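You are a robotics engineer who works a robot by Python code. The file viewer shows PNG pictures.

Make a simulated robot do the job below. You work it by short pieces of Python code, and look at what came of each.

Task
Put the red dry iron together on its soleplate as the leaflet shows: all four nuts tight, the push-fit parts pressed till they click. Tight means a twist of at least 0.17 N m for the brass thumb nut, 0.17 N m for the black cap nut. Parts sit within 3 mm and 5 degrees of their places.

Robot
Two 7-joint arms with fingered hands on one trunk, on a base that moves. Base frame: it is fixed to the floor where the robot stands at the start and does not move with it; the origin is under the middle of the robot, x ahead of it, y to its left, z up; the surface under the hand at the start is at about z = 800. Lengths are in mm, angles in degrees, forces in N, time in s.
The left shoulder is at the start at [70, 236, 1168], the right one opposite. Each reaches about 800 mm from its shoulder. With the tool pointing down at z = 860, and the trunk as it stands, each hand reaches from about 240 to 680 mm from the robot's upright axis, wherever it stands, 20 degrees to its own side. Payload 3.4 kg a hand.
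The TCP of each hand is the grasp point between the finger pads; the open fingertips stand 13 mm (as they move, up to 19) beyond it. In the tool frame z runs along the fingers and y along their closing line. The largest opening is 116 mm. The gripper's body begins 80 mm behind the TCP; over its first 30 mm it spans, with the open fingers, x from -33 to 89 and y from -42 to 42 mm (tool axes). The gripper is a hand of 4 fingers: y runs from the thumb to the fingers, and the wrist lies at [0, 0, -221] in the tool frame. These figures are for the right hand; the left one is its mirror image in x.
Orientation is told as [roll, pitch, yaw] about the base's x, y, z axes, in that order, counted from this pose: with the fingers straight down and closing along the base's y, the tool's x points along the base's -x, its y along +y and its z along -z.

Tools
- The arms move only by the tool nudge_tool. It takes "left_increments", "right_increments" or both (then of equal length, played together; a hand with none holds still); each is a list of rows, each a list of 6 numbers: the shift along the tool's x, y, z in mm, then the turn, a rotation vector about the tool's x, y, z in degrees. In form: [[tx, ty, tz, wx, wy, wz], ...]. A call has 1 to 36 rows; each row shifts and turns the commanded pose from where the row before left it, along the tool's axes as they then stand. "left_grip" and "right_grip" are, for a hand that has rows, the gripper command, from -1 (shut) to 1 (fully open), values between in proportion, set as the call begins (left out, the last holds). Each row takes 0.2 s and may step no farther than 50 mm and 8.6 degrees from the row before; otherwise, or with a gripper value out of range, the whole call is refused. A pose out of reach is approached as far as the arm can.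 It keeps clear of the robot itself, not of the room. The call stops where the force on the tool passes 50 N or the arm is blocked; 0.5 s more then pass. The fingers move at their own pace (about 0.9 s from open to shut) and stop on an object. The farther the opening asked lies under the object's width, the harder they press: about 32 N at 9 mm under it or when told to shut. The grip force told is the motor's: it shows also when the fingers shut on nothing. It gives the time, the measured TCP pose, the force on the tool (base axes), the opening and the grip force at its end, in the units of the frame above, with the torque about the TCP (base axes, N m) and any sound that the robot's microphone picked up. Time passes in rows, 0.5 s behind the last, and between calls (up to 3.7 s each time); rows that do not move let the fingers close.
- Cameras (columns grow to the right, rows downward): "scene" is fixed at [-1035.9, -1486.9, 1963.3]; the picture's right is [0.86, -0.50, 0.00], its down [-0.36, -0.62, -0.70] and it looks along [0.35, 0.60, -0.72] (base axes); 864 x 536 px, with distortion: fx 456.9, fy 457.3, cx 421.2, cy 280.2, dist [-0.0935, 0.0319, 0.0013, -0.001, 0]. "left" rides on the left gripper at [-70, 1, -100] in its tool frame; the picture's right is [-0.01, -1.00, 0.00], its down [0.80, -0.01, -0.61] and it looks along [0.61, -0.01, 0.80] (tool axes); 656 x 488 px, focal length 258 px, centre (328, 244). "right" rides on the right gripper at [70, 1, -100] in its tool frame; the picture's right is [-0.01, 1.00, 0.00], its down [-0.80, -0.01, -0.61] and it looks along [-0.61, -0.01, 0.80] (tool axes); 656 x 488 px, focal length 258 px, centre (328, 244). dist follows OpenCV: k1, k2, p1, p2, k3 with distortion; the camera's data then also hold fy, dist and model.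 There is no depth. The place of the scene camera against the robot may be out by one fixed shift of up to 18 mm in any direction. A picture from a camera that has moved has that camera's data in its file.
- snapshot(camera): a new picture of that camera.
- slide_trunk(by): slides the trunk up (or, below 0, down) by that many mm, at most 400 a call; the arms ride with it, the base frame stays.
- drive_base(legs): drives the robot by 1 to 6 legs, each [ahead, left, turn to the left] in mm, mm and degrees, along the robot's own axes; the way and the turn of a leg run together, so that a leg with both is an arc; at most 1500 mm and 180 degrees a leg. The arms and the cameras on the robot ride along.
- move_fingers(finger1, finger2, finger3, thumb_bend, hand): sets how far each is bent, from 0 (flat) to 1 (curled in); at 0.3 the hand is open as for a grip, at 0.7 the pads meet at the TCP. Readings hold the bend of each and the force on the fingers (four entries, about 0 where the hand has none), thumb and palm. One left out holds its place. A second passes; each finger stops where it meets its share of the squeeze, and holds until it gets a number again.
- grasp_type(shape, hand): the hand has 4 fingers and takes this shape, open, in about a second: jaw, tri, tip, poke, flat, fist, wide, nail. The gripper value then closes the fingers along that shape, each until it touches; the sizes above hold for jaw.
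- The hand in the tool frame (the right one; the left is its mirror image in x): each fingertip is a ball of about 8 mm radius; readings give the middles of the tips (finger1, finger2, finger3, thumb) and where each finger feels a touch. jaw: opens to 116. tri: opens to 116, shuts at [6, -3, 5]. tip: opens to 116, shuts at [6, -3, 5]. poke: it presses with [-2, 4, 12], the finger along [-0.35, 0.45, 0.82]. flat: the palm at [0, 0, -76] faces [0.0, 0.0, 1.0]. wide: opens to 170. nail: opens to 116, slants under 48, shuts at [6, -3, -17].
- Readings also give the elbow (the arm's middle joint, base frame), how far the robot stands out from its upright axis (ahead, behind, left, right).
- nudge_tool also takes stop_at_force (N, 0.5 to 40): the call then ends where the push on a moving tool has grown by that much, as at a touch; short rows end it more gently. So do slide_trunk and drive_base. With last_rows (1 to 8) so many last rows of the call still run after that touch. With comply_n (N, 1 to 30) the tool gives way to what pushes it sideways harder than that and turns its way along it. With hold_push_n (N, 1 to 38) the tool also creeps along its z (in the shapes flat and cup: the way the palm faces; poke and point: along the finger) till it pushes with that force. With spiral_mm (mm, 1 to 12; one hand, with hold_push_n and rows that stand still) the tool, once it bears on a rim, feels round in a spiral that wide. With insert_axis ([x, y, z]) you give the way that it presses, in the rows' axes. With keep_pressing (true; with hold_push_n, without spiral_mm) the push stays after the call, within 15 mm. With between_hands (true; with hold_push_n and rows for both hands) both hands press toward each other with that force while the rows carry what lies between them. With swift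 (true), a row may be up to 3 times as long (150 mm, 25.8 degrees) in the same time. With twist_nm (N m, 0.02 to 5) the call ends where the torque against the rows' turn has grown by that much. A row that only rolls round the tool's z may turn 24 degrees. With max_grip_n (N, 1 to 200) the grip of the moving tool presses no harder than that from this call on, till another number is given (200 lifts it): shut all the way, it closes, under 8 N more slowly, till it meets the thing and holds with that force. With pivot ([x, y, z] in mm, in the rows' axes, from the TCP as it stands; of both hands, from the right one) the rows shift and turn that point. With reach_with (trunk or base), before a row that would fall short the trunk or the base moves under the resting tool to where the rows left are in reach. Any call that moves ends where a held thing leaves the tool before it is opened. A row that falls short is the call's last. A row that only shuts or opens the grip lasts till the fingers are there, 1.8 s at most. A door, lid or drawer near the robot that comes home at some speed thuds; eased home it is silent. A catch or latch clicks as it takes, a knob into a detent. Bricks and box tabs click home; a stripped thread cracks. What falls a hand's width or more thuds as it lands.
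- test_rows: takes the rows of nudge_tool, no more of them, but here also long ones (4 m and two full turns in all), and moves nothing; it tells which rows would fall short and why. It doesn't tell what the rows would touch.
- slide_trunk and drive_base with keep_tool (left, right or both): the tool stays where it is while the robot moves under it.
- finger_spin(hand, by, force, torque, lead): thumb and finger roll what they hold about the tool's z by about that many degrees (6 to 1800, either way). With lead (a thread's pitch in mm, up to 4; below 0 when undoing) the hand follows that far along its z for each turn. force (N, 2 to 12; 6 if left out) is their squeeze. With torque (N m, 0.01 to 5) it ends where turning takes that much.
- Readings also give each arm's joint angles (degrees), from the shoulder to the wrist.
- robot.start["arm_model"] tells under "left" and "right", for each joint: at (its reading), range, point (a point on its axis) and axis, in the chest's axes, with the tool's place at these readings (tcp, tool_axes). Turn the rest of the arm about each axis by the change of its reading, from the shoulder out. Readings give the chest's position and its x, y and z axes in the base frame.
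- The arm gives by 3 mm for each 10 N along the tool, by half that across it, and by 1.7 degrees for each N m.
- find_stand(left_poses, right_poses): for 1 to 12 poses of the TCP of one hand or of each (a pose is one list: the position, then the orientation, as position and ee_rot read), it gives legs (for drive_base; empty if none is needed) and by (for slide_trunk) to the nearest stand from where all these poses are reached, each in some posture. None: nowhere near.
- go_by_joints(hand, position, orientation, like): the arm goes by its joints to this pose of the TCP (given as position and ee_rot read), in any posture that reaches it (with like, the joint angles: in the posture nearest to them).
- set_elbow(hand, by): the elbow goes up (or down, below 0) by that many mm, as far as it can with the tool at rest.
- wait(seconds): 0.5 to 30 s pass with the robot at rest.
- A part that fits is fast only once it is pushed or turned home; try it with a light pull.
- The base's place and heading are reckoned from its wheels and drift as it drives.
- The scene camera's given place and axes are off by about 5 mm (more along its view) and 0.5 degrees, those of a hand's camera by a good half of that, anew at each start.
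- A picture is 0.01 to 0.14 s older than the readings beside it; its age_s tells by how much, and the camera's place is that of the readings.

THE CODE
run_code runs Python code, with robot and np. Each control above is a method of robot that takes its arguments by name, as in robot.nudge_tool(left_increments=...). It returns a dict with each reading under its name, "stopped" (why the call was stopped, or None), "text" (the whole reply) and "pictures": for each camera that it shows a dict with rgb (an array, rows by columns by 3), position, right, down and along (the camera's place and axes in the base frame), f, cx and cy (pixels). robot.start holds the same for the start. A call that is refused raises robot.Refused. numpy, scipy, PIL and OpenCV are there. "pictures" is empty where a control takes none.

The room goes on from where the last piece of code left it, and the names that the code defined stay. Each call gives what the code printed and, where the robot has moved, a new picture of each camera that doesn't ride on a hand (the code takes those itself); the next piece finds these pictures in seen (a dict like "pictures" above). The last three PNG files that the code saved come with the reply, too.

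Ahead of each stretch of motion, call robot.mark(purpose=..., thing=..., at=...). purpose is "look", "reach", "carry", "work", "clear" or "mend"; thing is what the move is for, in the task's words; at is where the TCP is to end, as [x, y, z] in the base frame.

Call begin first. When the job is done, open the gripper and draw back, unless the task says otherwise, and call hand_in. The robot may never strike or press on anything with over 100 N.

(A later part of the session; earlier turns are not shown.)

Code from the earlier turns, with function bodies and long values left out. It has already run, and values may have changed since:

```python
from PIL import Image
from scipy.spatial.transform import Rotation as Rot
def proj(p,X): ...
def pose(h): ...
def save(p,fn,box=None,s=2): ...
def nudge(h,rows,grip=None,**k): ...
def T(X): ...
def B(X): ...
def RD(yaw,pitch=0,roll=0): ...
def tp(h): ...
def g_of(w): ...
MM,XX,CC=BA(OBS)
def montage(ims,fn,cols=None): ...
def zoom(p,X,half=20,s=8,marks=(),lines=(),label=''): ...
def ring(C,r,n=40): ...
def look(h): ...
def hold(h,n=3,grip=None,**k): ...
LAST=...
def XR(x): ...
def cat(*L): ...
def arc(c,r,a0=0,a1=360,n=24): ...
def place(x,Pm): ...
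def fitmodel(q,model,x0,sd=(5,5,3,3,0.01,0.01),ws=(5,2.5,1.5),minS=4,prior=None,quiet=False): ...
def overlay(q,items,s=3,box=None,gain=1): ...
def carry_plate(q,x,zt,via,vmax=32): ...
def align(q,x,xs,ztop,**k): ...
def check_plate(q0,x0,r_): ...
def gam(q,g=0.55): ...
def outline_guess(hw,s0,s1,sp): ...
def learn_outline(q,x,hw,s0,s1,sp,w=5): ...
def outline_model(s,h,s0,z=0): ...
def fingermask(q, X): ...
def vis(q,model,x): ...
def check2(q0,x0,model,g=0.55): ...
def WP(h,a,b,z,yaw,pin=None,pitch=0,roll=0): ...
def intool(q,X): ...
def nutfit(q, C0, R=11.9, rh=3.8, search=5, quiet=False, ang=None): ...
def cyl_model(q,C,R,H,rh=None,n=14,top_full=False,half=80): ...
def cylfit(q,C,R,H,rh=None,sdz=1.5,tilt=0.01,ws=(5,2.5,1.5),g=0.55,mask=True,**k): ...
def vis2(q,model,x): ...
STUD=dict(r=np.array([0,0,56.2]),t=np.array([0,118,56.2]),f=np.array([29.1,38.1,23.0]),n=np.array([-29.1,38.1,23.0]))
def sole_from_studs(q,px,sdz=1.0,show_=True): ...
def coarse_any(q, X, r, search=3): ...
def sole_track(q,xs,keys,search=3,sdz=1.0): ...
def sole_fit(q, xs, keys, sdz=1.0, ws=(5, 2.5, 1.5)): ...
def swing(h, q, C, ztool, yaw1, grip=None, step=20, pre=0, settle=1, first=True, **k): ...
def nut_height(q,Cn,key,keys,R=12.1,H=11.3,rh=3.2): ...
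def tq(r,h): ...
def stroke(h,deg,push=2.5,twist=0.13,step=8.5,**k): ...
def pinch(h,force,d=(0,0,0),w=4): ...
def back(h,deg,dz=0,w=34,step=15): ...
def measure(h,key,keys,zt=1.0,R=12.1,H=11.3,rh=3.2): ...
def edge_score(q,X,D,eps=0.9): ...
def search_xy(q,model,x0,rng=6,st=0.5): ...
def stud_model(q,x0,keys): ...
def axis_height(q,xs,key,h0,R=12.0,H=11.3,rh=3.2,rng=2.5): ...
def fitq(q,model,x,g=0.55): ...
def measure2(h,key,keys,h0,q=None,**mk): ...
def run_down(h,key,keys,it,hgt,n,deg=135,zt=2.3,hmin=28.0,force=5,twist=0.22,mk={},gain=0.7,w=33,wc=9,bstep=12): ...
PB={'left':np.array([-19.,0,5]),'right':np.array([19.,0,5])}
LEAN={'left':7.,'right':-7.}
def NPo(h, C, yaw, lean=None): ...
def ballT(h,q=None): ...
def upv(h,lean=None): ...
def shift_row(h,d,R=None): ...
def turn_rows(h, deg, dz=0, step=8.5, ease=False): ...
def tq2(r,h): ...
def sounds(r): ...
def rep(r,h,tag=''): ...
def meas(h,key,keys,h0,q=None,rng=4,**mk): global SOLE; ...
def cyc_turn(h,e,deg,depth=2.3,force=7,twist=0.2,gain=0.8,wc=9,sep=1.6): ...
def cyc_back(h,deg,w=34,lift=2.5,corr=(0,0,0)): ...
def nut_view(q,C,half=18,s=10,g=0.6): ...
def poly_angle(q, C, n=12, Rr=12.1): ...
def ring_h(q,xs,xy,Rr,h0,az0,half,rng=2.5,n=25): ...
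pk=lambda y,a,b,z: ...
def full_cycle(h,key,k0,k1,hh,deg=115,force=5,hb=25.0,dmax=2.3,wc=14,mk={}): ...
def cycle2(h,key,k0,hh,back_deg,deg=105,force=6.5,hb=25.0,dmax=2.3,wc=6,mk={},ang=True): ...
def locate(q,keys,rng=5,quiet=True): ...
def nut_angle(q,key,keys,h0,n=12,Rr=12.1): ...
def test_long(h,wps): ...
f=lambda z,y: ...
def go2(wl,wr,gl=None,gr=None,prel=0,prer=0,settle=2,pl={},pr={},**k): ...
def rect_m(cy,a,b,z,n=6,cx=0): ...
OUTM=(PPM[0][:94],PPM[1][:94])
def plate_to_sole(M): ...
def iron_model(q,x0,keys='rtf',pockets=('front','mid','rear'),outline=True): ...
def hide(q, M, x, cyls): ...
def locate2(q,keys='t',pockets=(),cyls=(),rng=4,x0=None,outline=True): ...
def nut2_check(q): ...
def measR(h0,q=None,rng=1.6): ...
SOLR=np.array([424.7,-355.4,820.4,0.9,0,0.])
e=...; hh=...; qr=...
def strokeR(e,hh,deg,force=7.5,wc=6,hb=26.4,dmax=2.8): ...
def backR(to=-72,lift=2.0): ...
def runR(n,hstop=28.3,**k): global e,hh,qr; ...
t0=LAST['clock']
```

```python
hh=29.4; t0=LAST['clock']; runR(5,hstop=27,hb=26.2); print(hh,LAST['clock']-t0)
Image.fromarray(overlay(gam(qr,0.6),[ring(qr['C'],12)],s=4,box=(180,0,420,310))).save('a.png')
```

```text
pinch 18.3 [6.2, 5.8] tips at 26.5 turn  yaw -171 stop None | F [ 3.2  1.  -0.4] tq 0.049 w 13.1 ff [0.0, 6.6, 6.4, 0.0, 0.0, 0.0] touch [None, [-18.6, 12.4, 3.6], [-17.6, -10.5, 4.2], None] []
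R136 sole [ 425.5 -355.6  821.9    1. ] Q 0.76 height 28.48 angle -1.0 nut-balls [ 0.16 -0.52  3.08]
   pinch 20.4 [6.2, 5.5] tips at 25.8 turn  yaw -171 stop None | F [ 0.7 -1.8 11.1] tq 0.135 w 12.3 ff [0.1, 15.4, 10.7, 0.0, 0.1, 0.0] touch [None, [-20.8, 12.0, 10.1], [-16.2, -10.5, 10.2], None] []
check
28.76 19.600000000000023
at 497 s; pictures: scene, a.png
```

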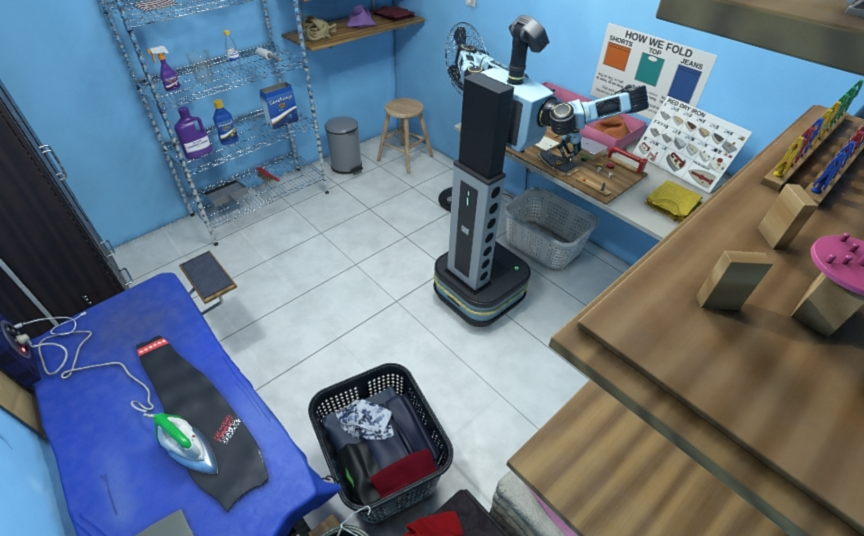

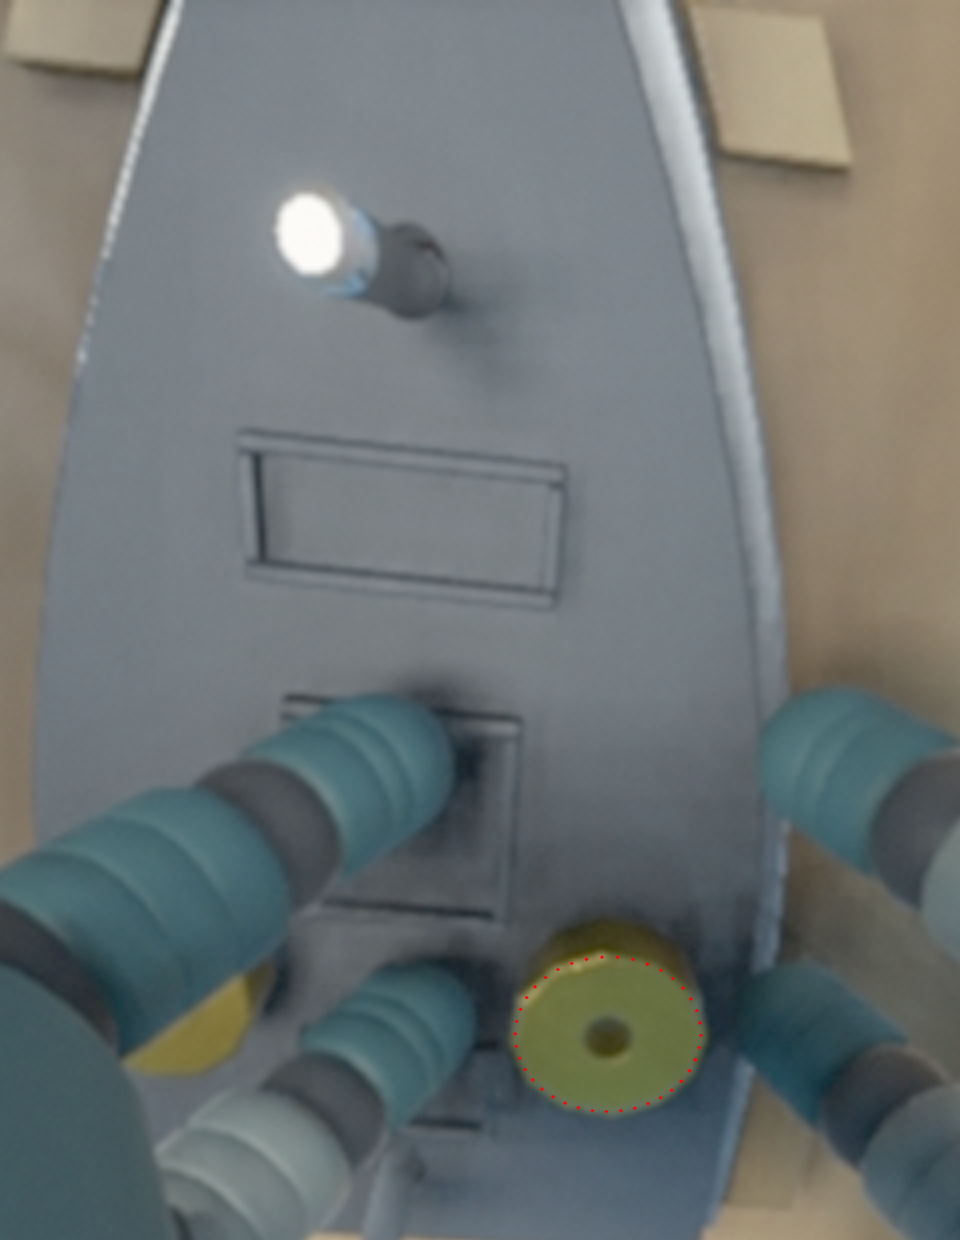

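```python
qr=look('right'); print(ballT('right',qr),ballT('right'),LAST['right_fingertips'])
t,R=qr['tool']; Cn=place(SOLR+[-1.7,0,0,0,0,0],STUD['f']*[1,1,0]+[0,0,28.5])
montage([zoom(gam(qr,0.6),Cn,half=70,s=6,marks=list(t+qr['tips']@R.T),lines=[ring(Cn,12)]),zoom(gam(CC['R119'],0.6),Cn,half=70,s=6)],'a.png'); print(intool(qr,Cn))
```

```text
R137 tool(T) [ 469.44 -313.67  858.62] [   0.41    6.98 -171.1 ] read [ 469.9 -313.5  858. ]
[ 451.41390534 -316.5258169   851.35192745] [ 451.92266189 -316.33930893  850.62642108] [[18.6, 5.2, 0.5], [-18.8, 11.8, 3.2], [-19.7, -10.4, 3.3], [17.9, -8.1, 2.2]]
[-19.26482641   0.31331697   7.44013701]
at 499 s; pictures: a.png
```

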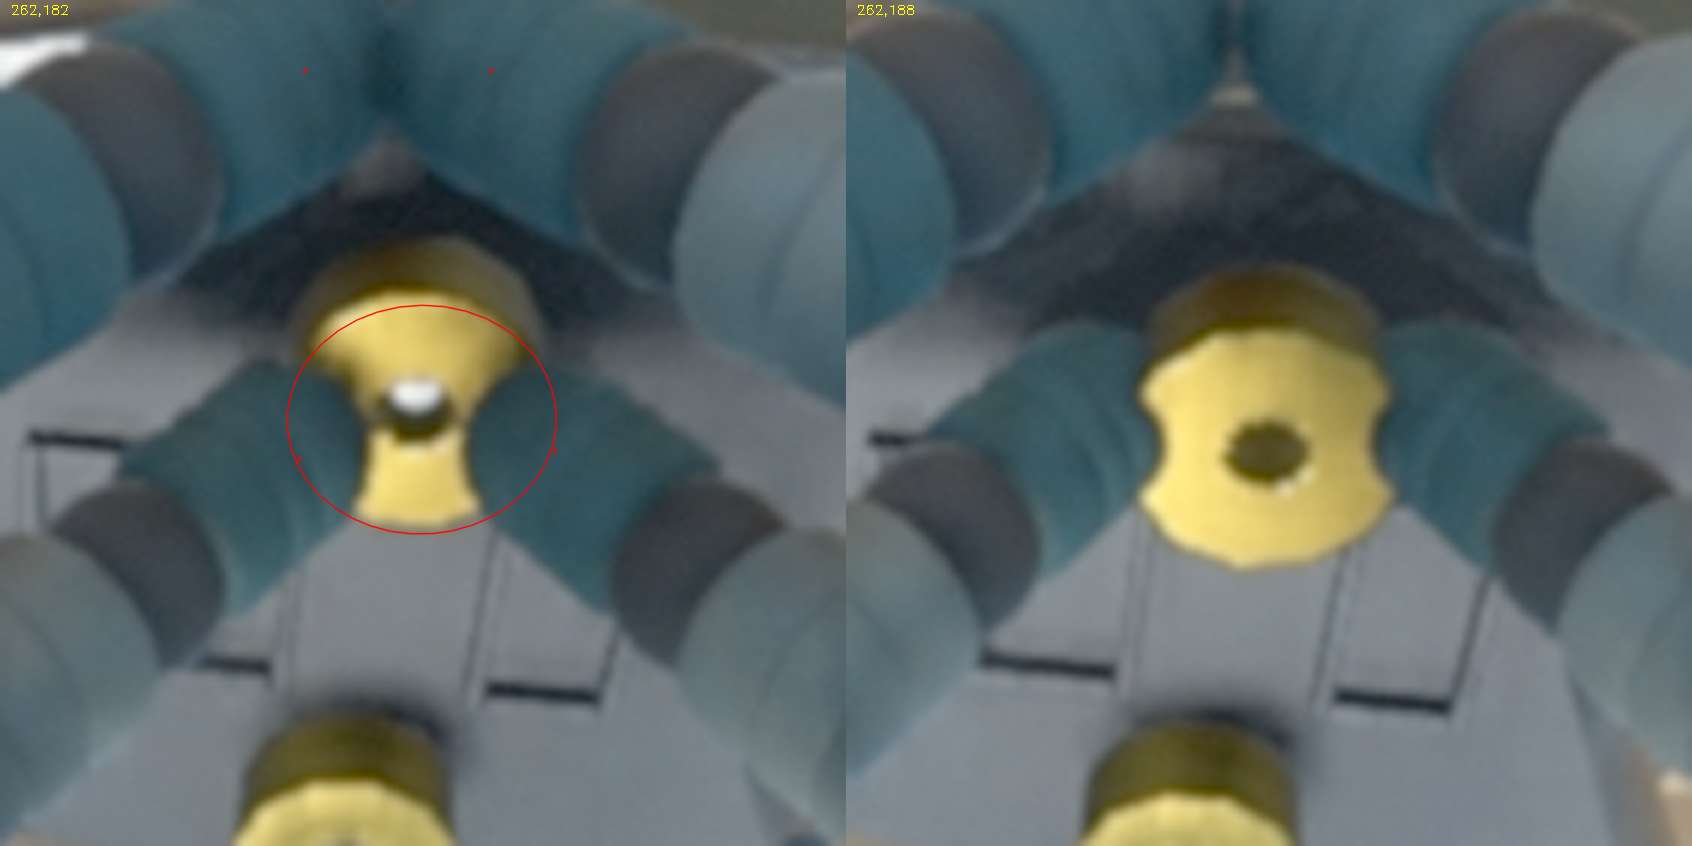

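```python
r=nudge('right',[[0.]*6]*2+turn_rows('right',-24)+[[0.]*6],g_of(33),pivot=PB['right'].tolist()); rep(r,'right','open')
qr=look('right'); print(ballT('right',qr),ballT('right'))
save(gam(qr,0.6),'a.png',box=(100,80,560,390),s=3.4)
```

```text
open yaw -147 stop None | F [-0.2 -0.6  0.2] tq -0.017 w 32.9 ff [0.0, 0.0, 0.0, 0.1, 0.1, 0.0] touch None []
R138 tool(T) [ 466.72 -307.17  855.08] [   0.34    6.81 -147.21] read [ 468.4 -305.6  854.8]
[ 451.37071381 -317.09334399  847.8631198 ] [ 453.07450141 -315.51026956  847.58556512]
at 504 s; pictures: scene, a.png
```

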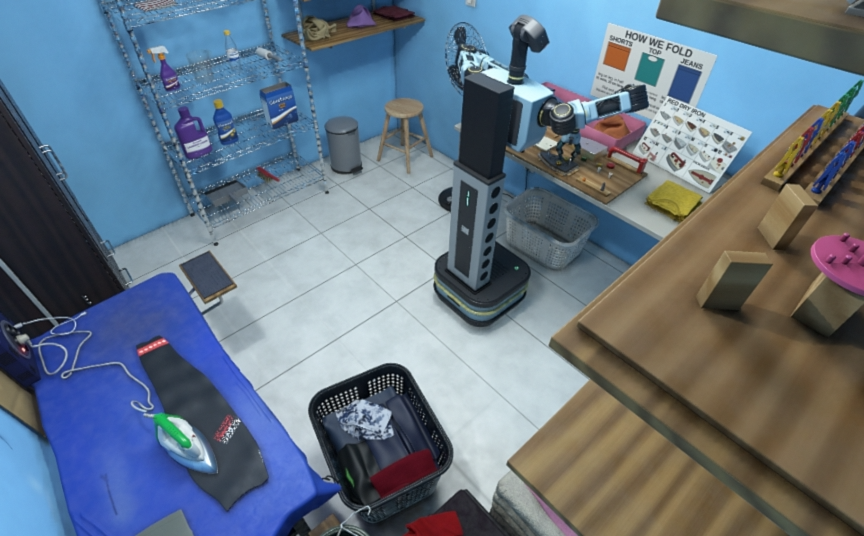

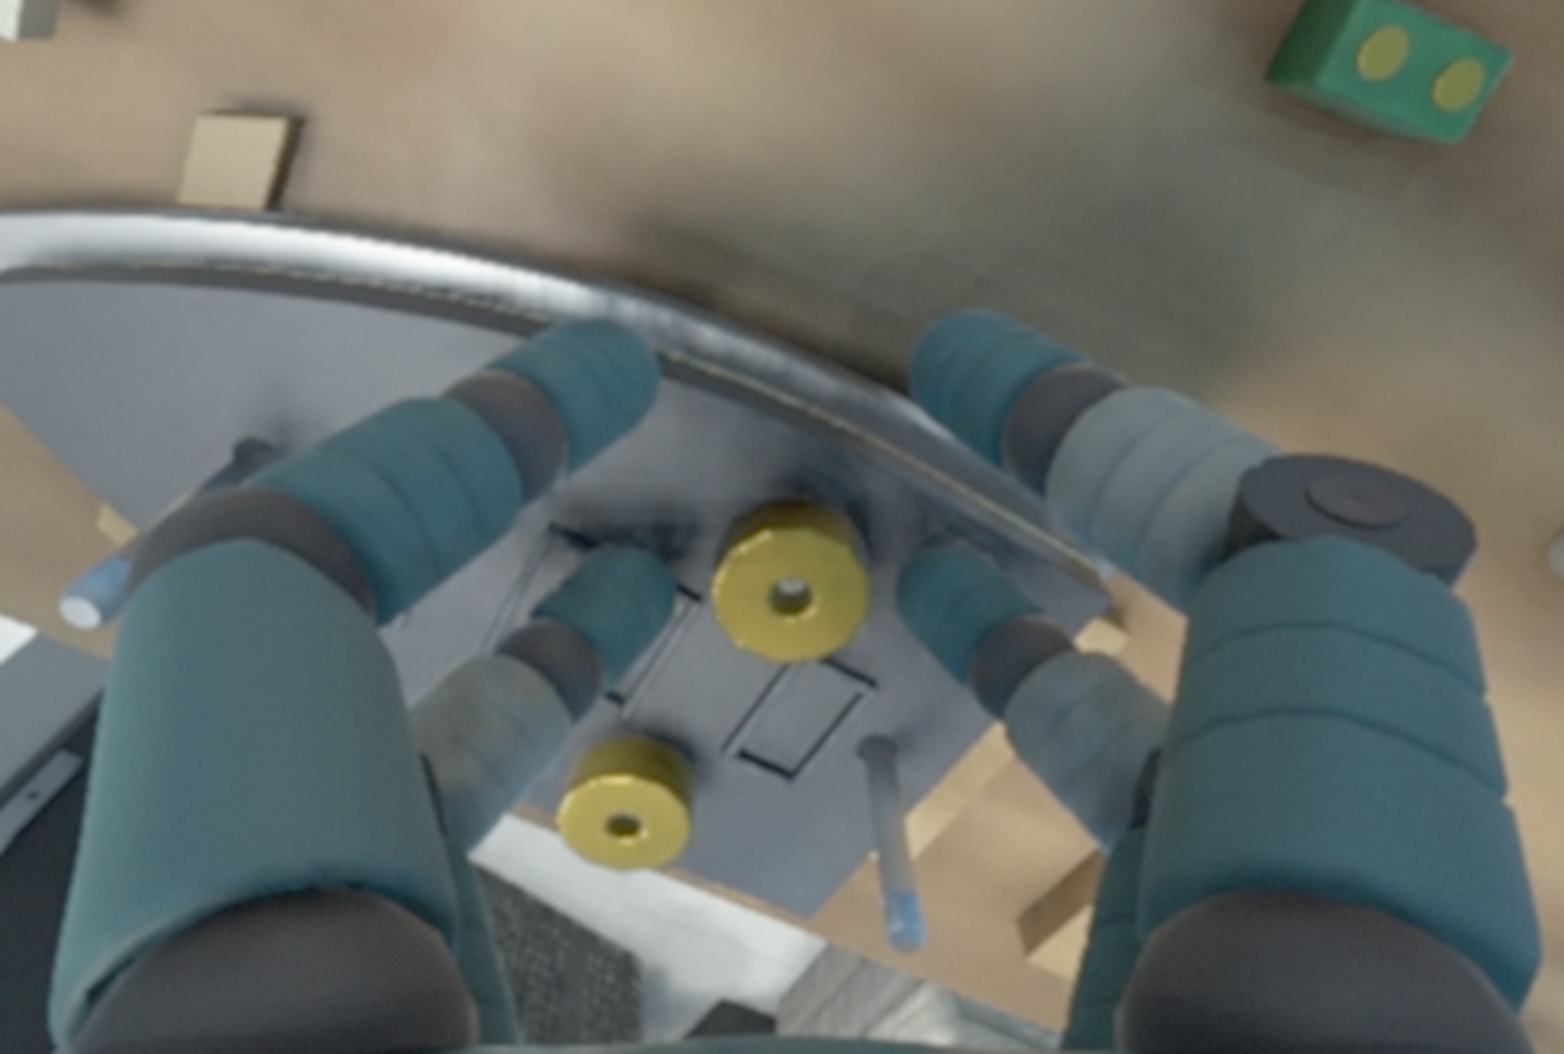

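```python
def both(q,h0=27.8):
    x0=SOLR+[-1.7,0,0,0,0,0]; Cn=place(x0,STUD['f']*[1,1,0]+[0,0,h0])
    M=cat(arc(STUD['t'],1.95,n=12),stud_model(q,x0,'r'),plate_to_sole(OUTM),plate_to_sole(rect_m(18.2,14.7,8.5,2.0,4)))
    M=hide(q,vis2(q,M,x0),x0,[(Cn,13.5,12),(place(x0,STUD['n']*[1,1,0]+[0,0,27.85]),12.5,12)])
    uv=proj(q,place(x0,M[0])); ok=~((uv[:,1]>228)&(((uv[:,0]>132)&(uv[:,0]<228))|(uv[:,0]>425))); M=(M[0][ok],M[1][ok])
    G=gam(q); x=search_xy(G,M,x0,3.2,0.4); x=fitmodel(G,M,x,sd=(3,3,1.5,0.4,.01,.01),ws=(2,1.5,1.5),prior=np.r_[x[:2],x0[2:]],minS=1.5,quiet=True)
    hf=axis_height(q,x,'f',h0,H=11.7); hn=axis_height(q,x,'n',27.8,H=11.7)
    C=T(place(x,STUD['f']*[1,1,0]+[0,0,hf])); e=C-ballT('right',q); q['xs']=x; q['C']=B(C)
    print(q['name'],x[:4].round(1),'Q %.2f far %.2f near %.2f'%(fitq(q,M,x),hf,hn),'nut-balls',e.round(2)); return x,M,hf,hn,e
x,M,hf,hn,e=both(qr)
Image.fromarray(overlay(gam(qr,0.6),[place(x,M[0]),ring(place(x,STUD['f']*[1,1,0]+[0,0,hf]),12),ring(place(x,STUD['n']*[1,1,0]+[0,0,hn]),12),ring(place(x,STUD['n']*[1,1,0]+[0,0,13.8]),12),ring(place(x,STUD['f']*[1,1,0]+[0,0,13.8]),12)],s=5,box=(100,130,450,370))).save('a.png')
```

```text
R138 [ 423.2 -355.7  820.4    1.3] Q 0.85 far 28.50 near 27.50 nut-balls [0.06 0.14 1.09]
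at 504 s; pictures: a.png
```

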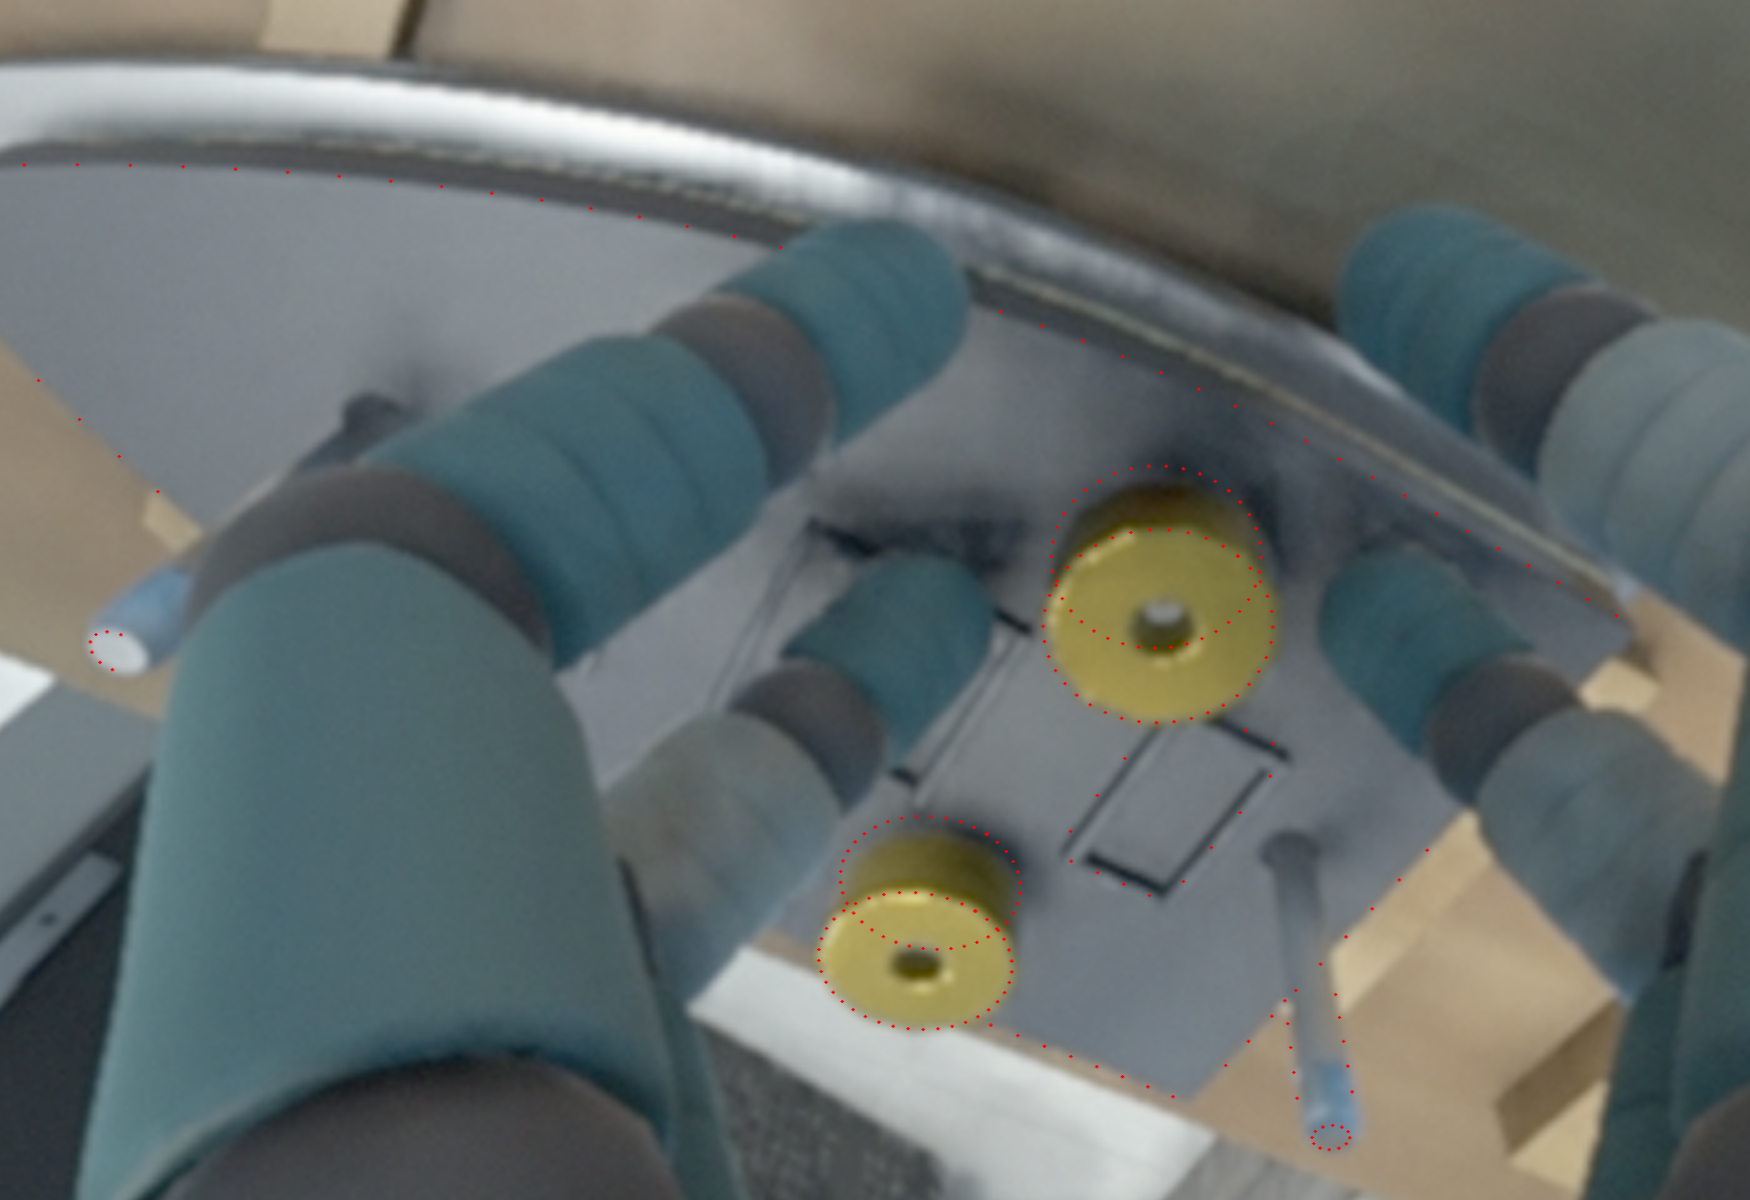

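```python
rows=turn_rows('right',5); rows[0][:3]=(np.array(rows[0][:3])-upv('right')*1.0).tolist()
r=nudge('right',rows+[[*(-upv('right')*2.0).tolist(),0,0,0]],g_of(29),pivot=PB['right'].tolist(),stop_at_force=4); rep(r,'right','down')
r=hold('right',3,g_of(4),max_grip_n=11); rep(r,'right','pinch')
qr=look('right'); x,M,hf,hn,e=both(qr,28.3); ims=[nut_view(qr,qr['C'])]; print(poly_angle(qr,qr['C']),qr['tips'][[1,2]].tolist())
for i in range(3):
    r=nudge('right',turn_rows('right',6.5,0,step=3.3),pivot=PB['right'].tolist()); rep(r,'right','tight'); print(r['right_torque'])
    qr=look('right'); x,M,hf,hn,e=both(qr,28.3); ims.append(nut_view(qr,qr['C'])); print(poly_angle(qr,qr['C']),qr['tips'][[1,2]].tolist())
    if tq2(r,'right')>0.24: break
montage(ims,'a.png')
```

```text
down yaw -152 stop None | F [-1.6  0.3  9. ] tq 0.018 w 28.6 ff [0.0, 0.0, 0.0, 0.0, 0.0, 0.1] touch None []
pinch yaw -152 stop None | F [ 0.9  0.9 -0.1] tq -0.003 w 4.1 ff [0.0, 3.9, 3.5, 0.0, 0.0, 0.0] touch [None, [-18.4, 11.9, 5.6], [-18.7, -11.0, 6.1], None] []
R139 tool(T) [ 467.75 -309.    852.88] [   0.36    6.72 -151.9 ] read [ 468.8 -307.9  853.2]
R139 [ 424.6 -355.3  820.6    1.3] Q 0.82 far 28.20 near 27.45 nut-balls [1.18 1.11 3.09]
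(np.float64(3.5), np.float32(0.23409653)) [[-19.0, 15.1, 5.3], [-20.0, -13.3, 6.3]]
tight yaw -159 stop None | F [-0.8  0.1  0. ] tq 0.008 w 4.3 ff [0.0, 4.3, 4.2, 0.0, 0.0, 0.0] touch [None, [-18.7, 10.8, 6.7], [-18.6, -12.1, 5.8], None] []
[-0.02, 0.02, 0.0]
R140 tool(T) [ 469.45 -309.41  851.97] [   0.46    7.04 -158.54] read [ 469.5 -308.8  852.7]
R140 [ 425.2 -353.7  820.     1.4] Q 0.66 far 27.85 near 27.10 nut-balls [0.89 1.18 3.2 ]
(np.float64(28.5), np.float32(0.359385)) [[-19.2, 14.2, 6.3], [-20.0, -13.3, 6.3]]
tight yaw -165 stop None | F [0.1 0.3 0.1] tq -0.015 w 4.3 ff [0.0, 4.2, 4.5, 0.0, 0.0, 0.0] touch [None, [-18.9, 11.6, 6.2], [-18.7, -11.6, 6.0], None] []
[0.01, 0.04, -0.02]
R141 tool(T) [ 467.96 -311.54  852.01] [   0.39    6.84 -164.89] read [ 470.  -311.2  853.7]
R141 [ 422.5 -353.7  819.8    0.9] Q 0.75 far 27.70 near 27.35 nut-balls [0.68 1.22 2.75]
(np.float64(23.5), np.float32(0.3900342)) [[-19.2, 14.2, 6.3], [-20.0, -13.3, 6.3]]
tight yaw -171 stop None | F [-0.4  1.  -0.5] tq 0.009 w 4.3 ff [0.1, 3.4, 4.8, 0.1, 0.1, 0.0] touch [None, [-18.7, 10.7, 6.5], [-18.6, -11.7, 5.5], None] []
[0.06, 0.0, -0.01]
R142 tool(T) [ 470.04 -313.37  851.95] [   0.08    6.82 -171.34] read [ 471.4 -312.4  852.5]
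R142 [ 423.  -353.5  819.3    0.2] Q 0.71 far 27.55 near 27.35 nut-balls [-0.07  0.89  2.14]
(np.float64(20.5), np.float32(0.44326162)) [[-19.2, 14.2, 6.3], [-19.3, -15.2, 6.0]]
at 515 s; pictures: scene, a.png
```

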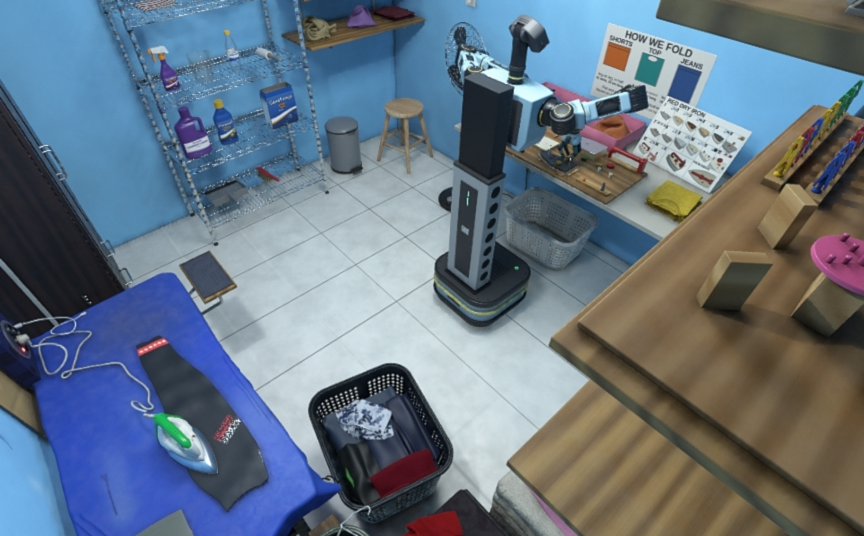

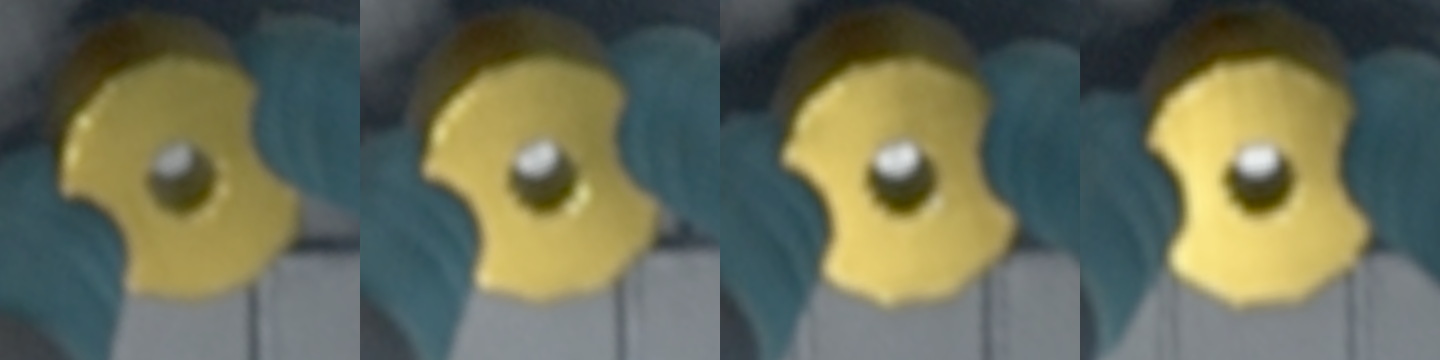

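```python
ROLL={'left':0.,'right':0.}
def NPo(h,C,yaw,lean=None,roll=None):
    return WP(h,*C,yaw,pin=PB[h],pitch=LEAN[h] if lean is None else lean,roll=ROLL[h] if roll is None else roll)
def upv(h): return RD(0,LEAN[h],ROLL[h]).T@np.array([0,0,1.])
def pivot_rows(h,poses,start):
    # rows for use with pivot=PB from a list of TCP poses
    p,R=start; out=[]
    for p1,R1 in poses:
        out.append([*(R.T@((p1+R1@PB[h])-(p+R@PB[h]))).tolist(),*Rot.from_matrix(R.T@R1).as_rotvec(degrees=True).tolist()]); p,R=p1,R1
    return out
b0=ballT('right'); y0=tp('right')[1][2]; n=13; poses=[NPo('right',b0+[0,0,1.5],y0),NPo('right',b0+[0,0,2.8],y0)]
for k in range(1,n+1): poses.append(NPo('right',b0+[0,0,2.8 if k<n else 1.2],y0+(-72-y0)*k/n,roll=-6*min(1,k/5)))
r=nudge('right',pivot_rows('right',poses,pose('right'))+[[0.]*6],g_of(33),pivot=PB['right'].tolist(),stop_at_force=5); rep(r,'right','back'); ROLL['right']=-6.
qr,e,h_,Q=measR(27.8); print(tp('right'),ballT('right'))
Image.fromarray(overlay(gam(qr,0.6),[ring(qr['C'],12)],s=4,box=(180,0,420,310))).save('a.png')
```

```text
back yaw -72 stop None | F [ 0.1 -0.1  0. ] tq 0.019 w 32.6 ff [0.1, 0.0, 0.0, 0.0, 0.0, 0.1] touch None []
R143 sole [ 423.9 -353.6  821.8    0.6] Q 0.75 height 28.60 angle -0.6 nut-balls [0.78 0.09 2.64]
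(array([ 448.04467951, -298.41597673,  853.2       ]), array([ -5.9,   6.8, -72.2])) [ 453.1426545  -315.97560041  846.01179666]
at 519 s; pictures: scene, a.png
```

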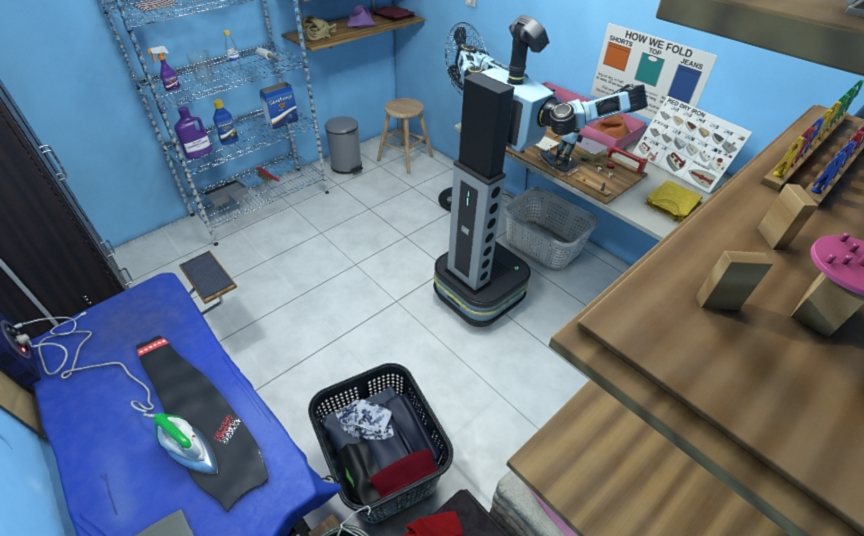

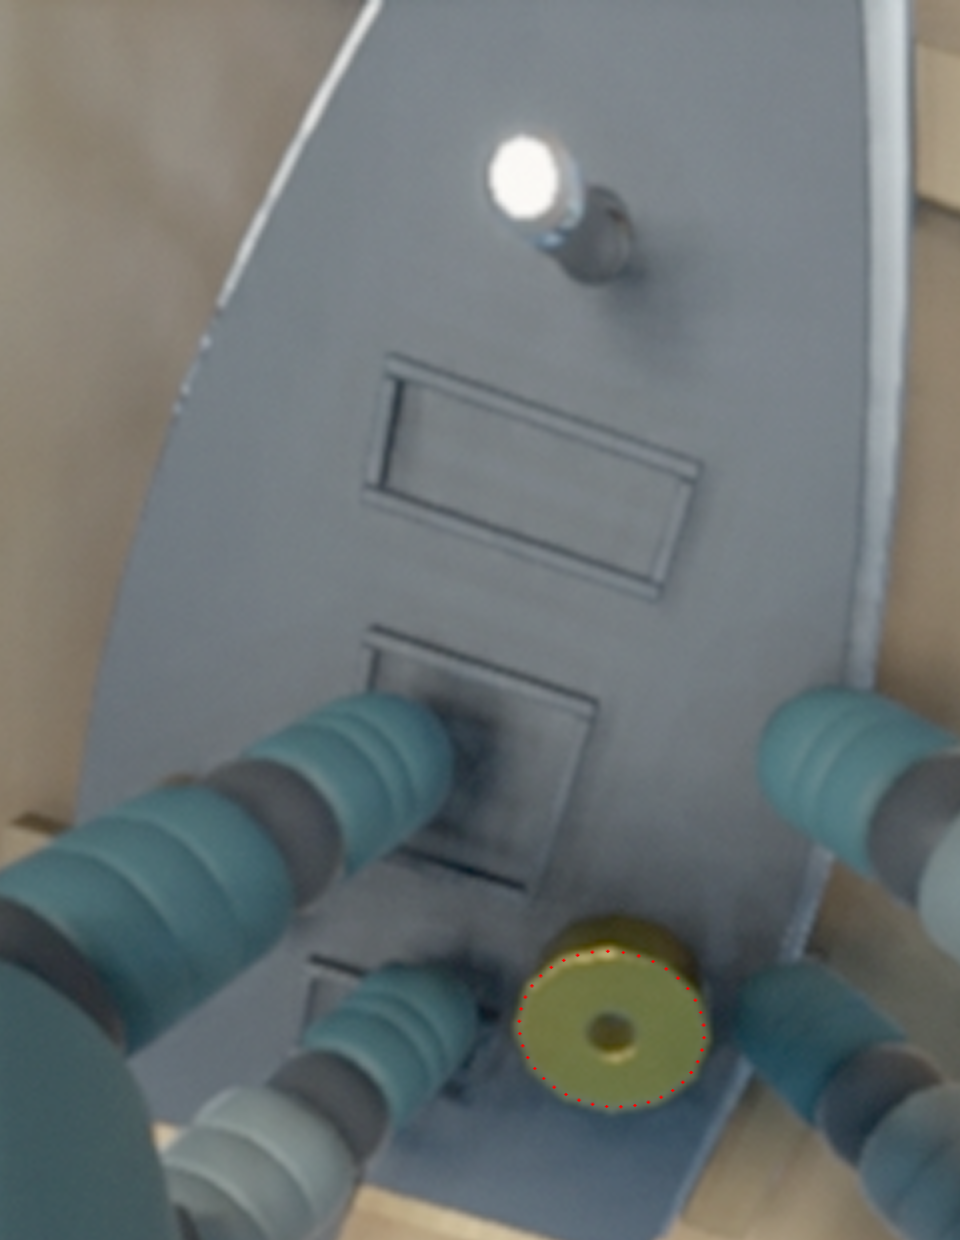

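```python
def strokeT(h,e,h_,deg,zt=24.8,force=6,wc=8,z0=820.1):
    zb=0.5*(h_-e[2])+0.5*(ballT(h)[2]-z0)
    d=np.r_[0.8*e[:2],0.9*(zt-zb)]
    if np.linalg.norm(d)>1.8: nudge(h,[shift_row(h,d)]); rows=[[0.]*6]*2
    else: rows=[shift_row(h,d),[0.]*6]
    r=nudge(h,rows,g_of(wc),max_grip_n=force); print('   pinch',r[h+'_grip_width'],r[h+'_finger forces'][:5],'tips at %.1f'%zb,end=' ')
    r=nudge(h,turn_rows(h,deg,0),pivot=PB[h].tolist(),stop_at_force=7); rep(r,h,'turn '); return r
def backT(h,to,lift=1.5,w=32):
    deg=(to-tp(h)[1][2])%360; u=upv(h)
    rows=[[*(u*lift*0.6).tolist(),0,0,0],[*(u*lift*0.4).tolist(),0,0,0]]+turn_rows(h,-deg)
    rows[-1]=[*(np.array(rows[-1][:3])-u*lift).tolist(),*rows[-1][3:]]
    r=nudge(h,rows+[[0.]*6],g_of(w),pivot=PB[h].tolist(),stop_at_force=5)
    if r['stopped']: rep(r,h,'back ')
    return r
def runT(n,**k):
    global hh,e,qr,h_
    for i in range(n):
        r=strokeT('right',e,h_,171+tp('right')[1][2],**k)
        if r['stopped'] or tq2(r,'right')>0.08 or np.linalg.norm(r['right_force'])>6: print('check'); return
        r=backT('right',-72)
        qr,e,h_,Q=measR(hh-0.2)
        if r['stopped'] or Q<0.6 or np.hypot(*e[:2])>3.2: print('check2'); return
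        hh=0.5*(hh-0.2)+0.5*h_
hh=28.4; runT(3); print(hh)
```

```text
pinch 11.3 [0.1, 6.0, 5.3, 0.0, 0.0] tips at 25.9 turn  yaw -120 stop stopped in row 8 (right hand): the force on the tool changed by as much as was asked; the commanded pose now lies on the row's line, as far along as the tool got | F [-0.   0.5 -0.3] tq -0.025 w 7.8 ff [0.0, 1.5, 1.6, 0.0, 0.0, 0.0] touch [None, [-19.5, 12.0, 5.6], [-18.8, -12.2, 6.6], None] []
check
28.4
at 522 s; pictures: scene
```

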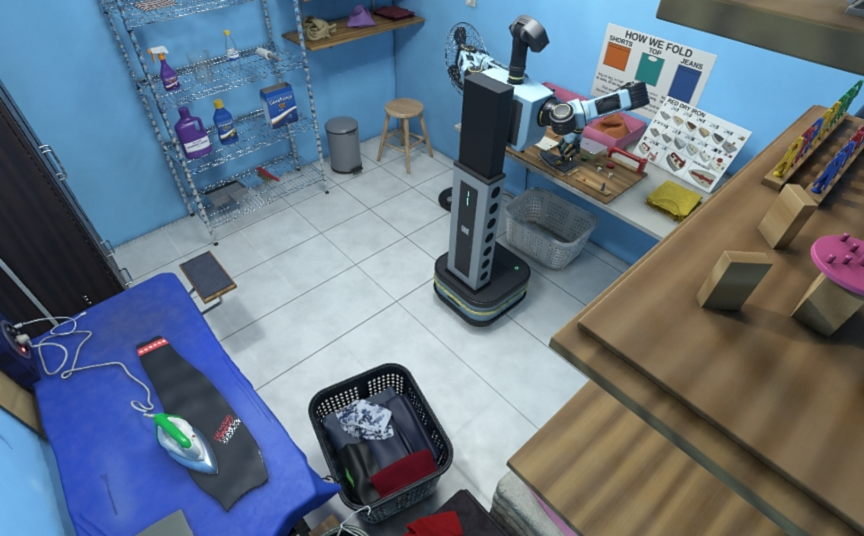

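```python
qr=look('right'); print(qr['tips'].tolist(),LAST['right_bend'],LAST['right_finger_force']); x,M,hf,hn,e=both(qr,28.0)
t,R=qr['tool']; tips=t+qr['tips']@R.T; print([ (XR(x)[1].T@(p-XR(x)[0])).round(1).tolist() for p in tips])
Image.fromarray(overlay(gam(qr,0.6),[place(x,M[0]),ring(qr['C'],12),tips],s=5,box=(130,100,450,370))).save('a.png')
```

```text
R144 tool(T) [ 462.61 -301.59  852.85] [  -5.6     6.59 -119.8 ] read [ 462.3 -300.3  854. ]
[[19.2, 12.7, 5.0], [-18.8, 14.9, 4.3], [-18.8, -14.9, 6.2], [19.1, -11.4, 4.7]] [0.67, 0.65, 0.65, 0.68] 0.1
R144 [ 426.5 -352.1  821.5    1.3] Q 0.72 far 30.50 near 28.65 nut-balls [1.63 3.84 6.25]
[[57.9, 60.4, 27.4], [40.3, 26.9, 23.5], [14.7, 42.2, 24.5], [37.1, 72.4, 30.0]]
at 522 s; pictures: a.png
```

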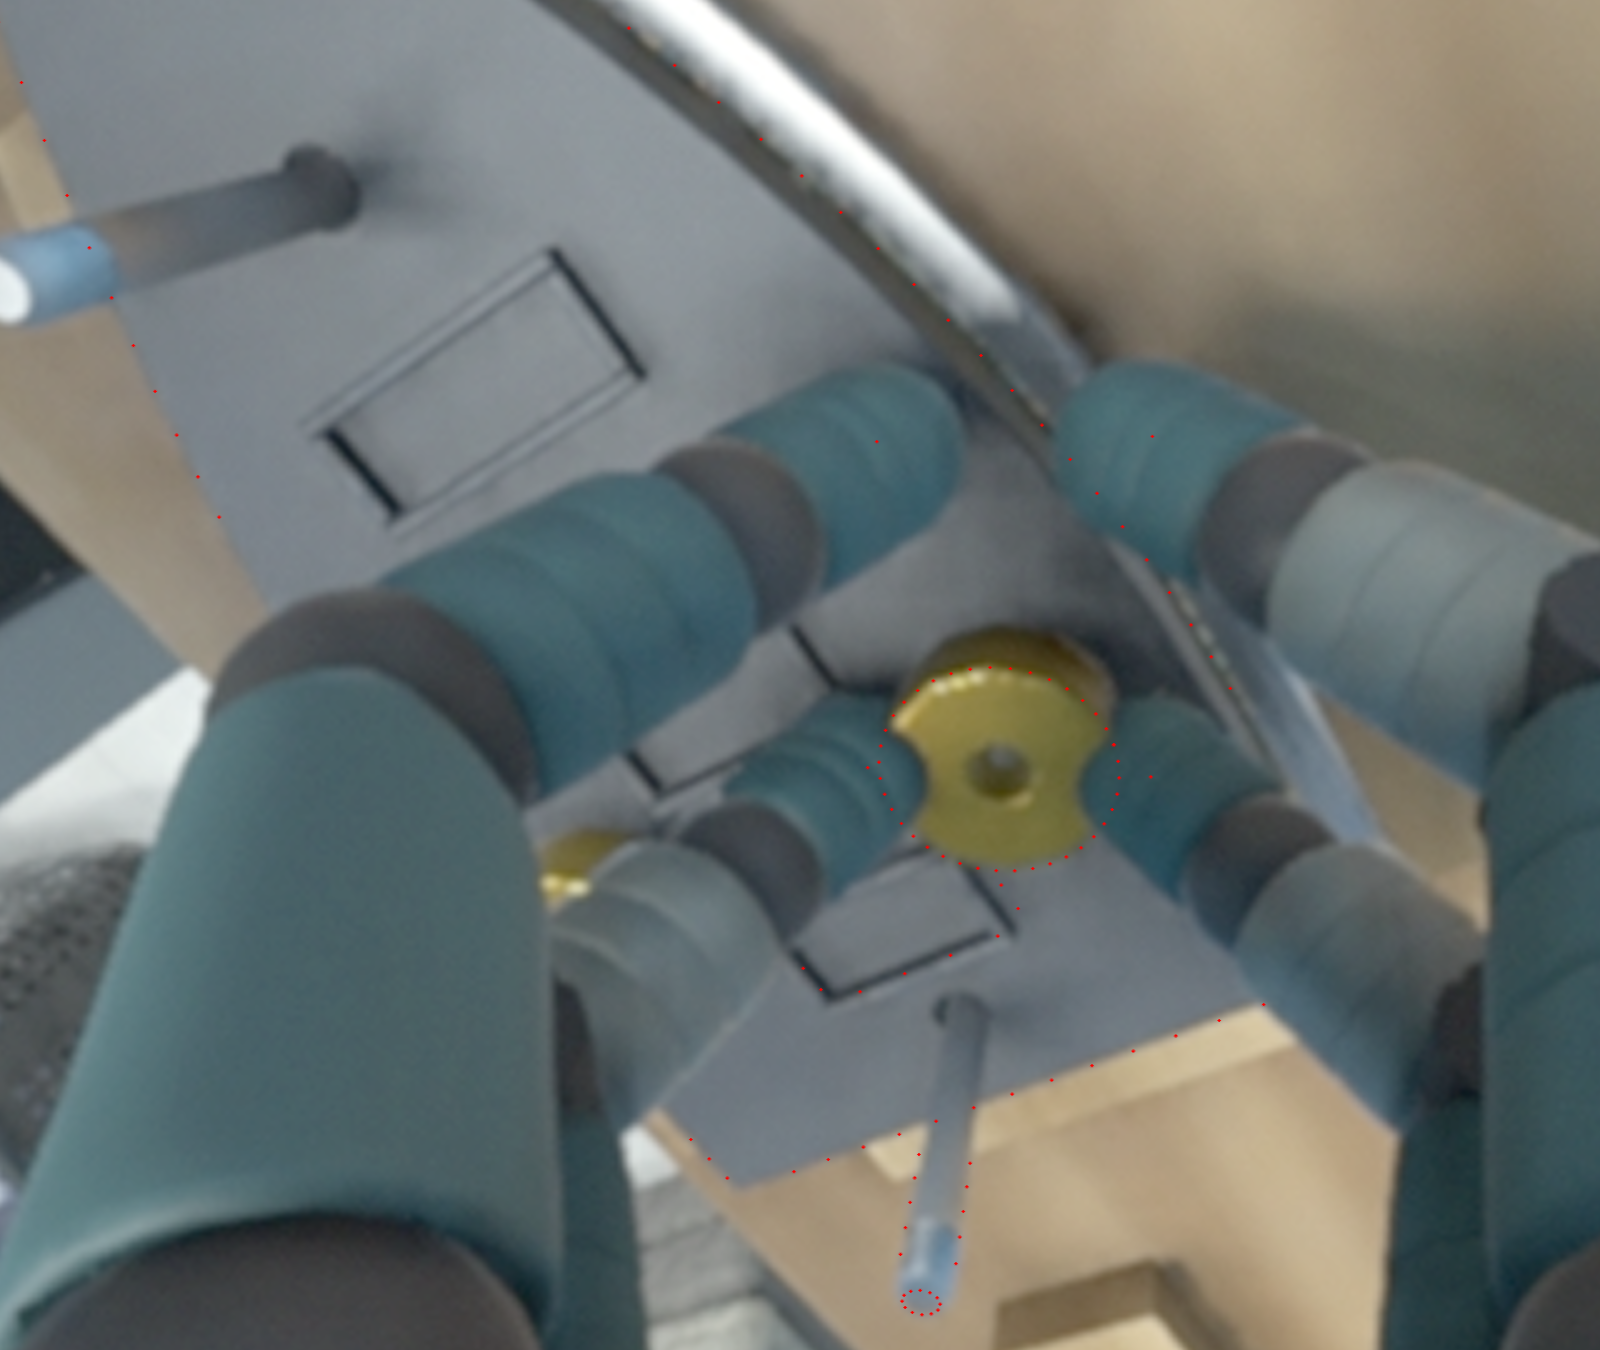

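```python
def strokeT(h,e,h_,deg,zt=25.3,force=6,wc=7,z0=820.1):
    zb=0.5*(h_-e[2])+0.5*(ballT(h)[2]-z0)
    d=np.r_[0.8*e[:2],0.9*(zt-zb)]
    if np.linalg.norm(d)>1.8: nudge(h,[shift_row(h,d)]); rows=[[0.]*6]*2
    else: rows=[shift_row(h,d),[0.]*6]
    r=nudge(h,rows,g_of(wc),max_grip_n=force); print('   pinch',r[h+'_grip_width'],r[h+'_finger forces'][:5],'tips at %.1f'%zb,end=' ')
    r=nudge(h,turn_rows(h,deg,0),pivot=PB[h].tolist()); rep(r,h,'turn '); return r
r=nudge('right',[shift_row('right',[0,0,0.6])]+turn_rows('right',51,0),g_of(6),max_grip_n=6,pivot=PB['right'].tolist()); rep(r,'right','turn ')
r=backT('right',-72); qr,e,h_,Q=measR(28.2); hh=28.2
if Q>0.6 and np.hypot(*e[:2])<3.2: runT(3)
print(hh)
```

```text
turn  yaw -171 stop None | F [-5.3  0.4  0.5] tq -0.010 w 6.8 ff [0.0, 5.3, 6.0, 0.0, 0.0, 0.0] touch [None, [-18.2, 11.2, 6.0], [-19.5, -11.7, 6.0], None] []
R145 sole [ 422.6 -353.3  820.5    0.9] Q 0.79 height 29.80 angle -0.9 nut-balls [-0.32  2.33  3.49]
   pinch 7.9 [0.0, 1.9, 1.1, 0.0, 0.0] tips at 26.7 turn  yaw -170 stop None | F [-0.5 -0.2  0.8] tq 0.018 w 7.8 ff [0.1, 2.9, 2.8, 0.0, 0.1, 0.1] touch [None, [-19.6, 11.8, 5.3], [-17.6, -12.0, 4.9], None] []
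R146 sole [ 424.  -353.6  820.3    0.8] Q 0.84 height 29.20 angle -0.8 nut-balls [-1.57  0.09  4.02]
   pinch 9.9 [0.0, 6.1, 4.8, 0.1, 0.1] tips at 25.3 turn  yaw -170 stop None | F [-0.4 -0.6 14.9] tq 1.630 w 7.6 ff [0.0, 2.7, 1.3, 0.1, 0.0, 0.1] touch [None, [-19.2, 12.6, 6.3], [-18.6, -11.0, 4.7], None] []
check
28.6
at 542 s; pictures: scene
```

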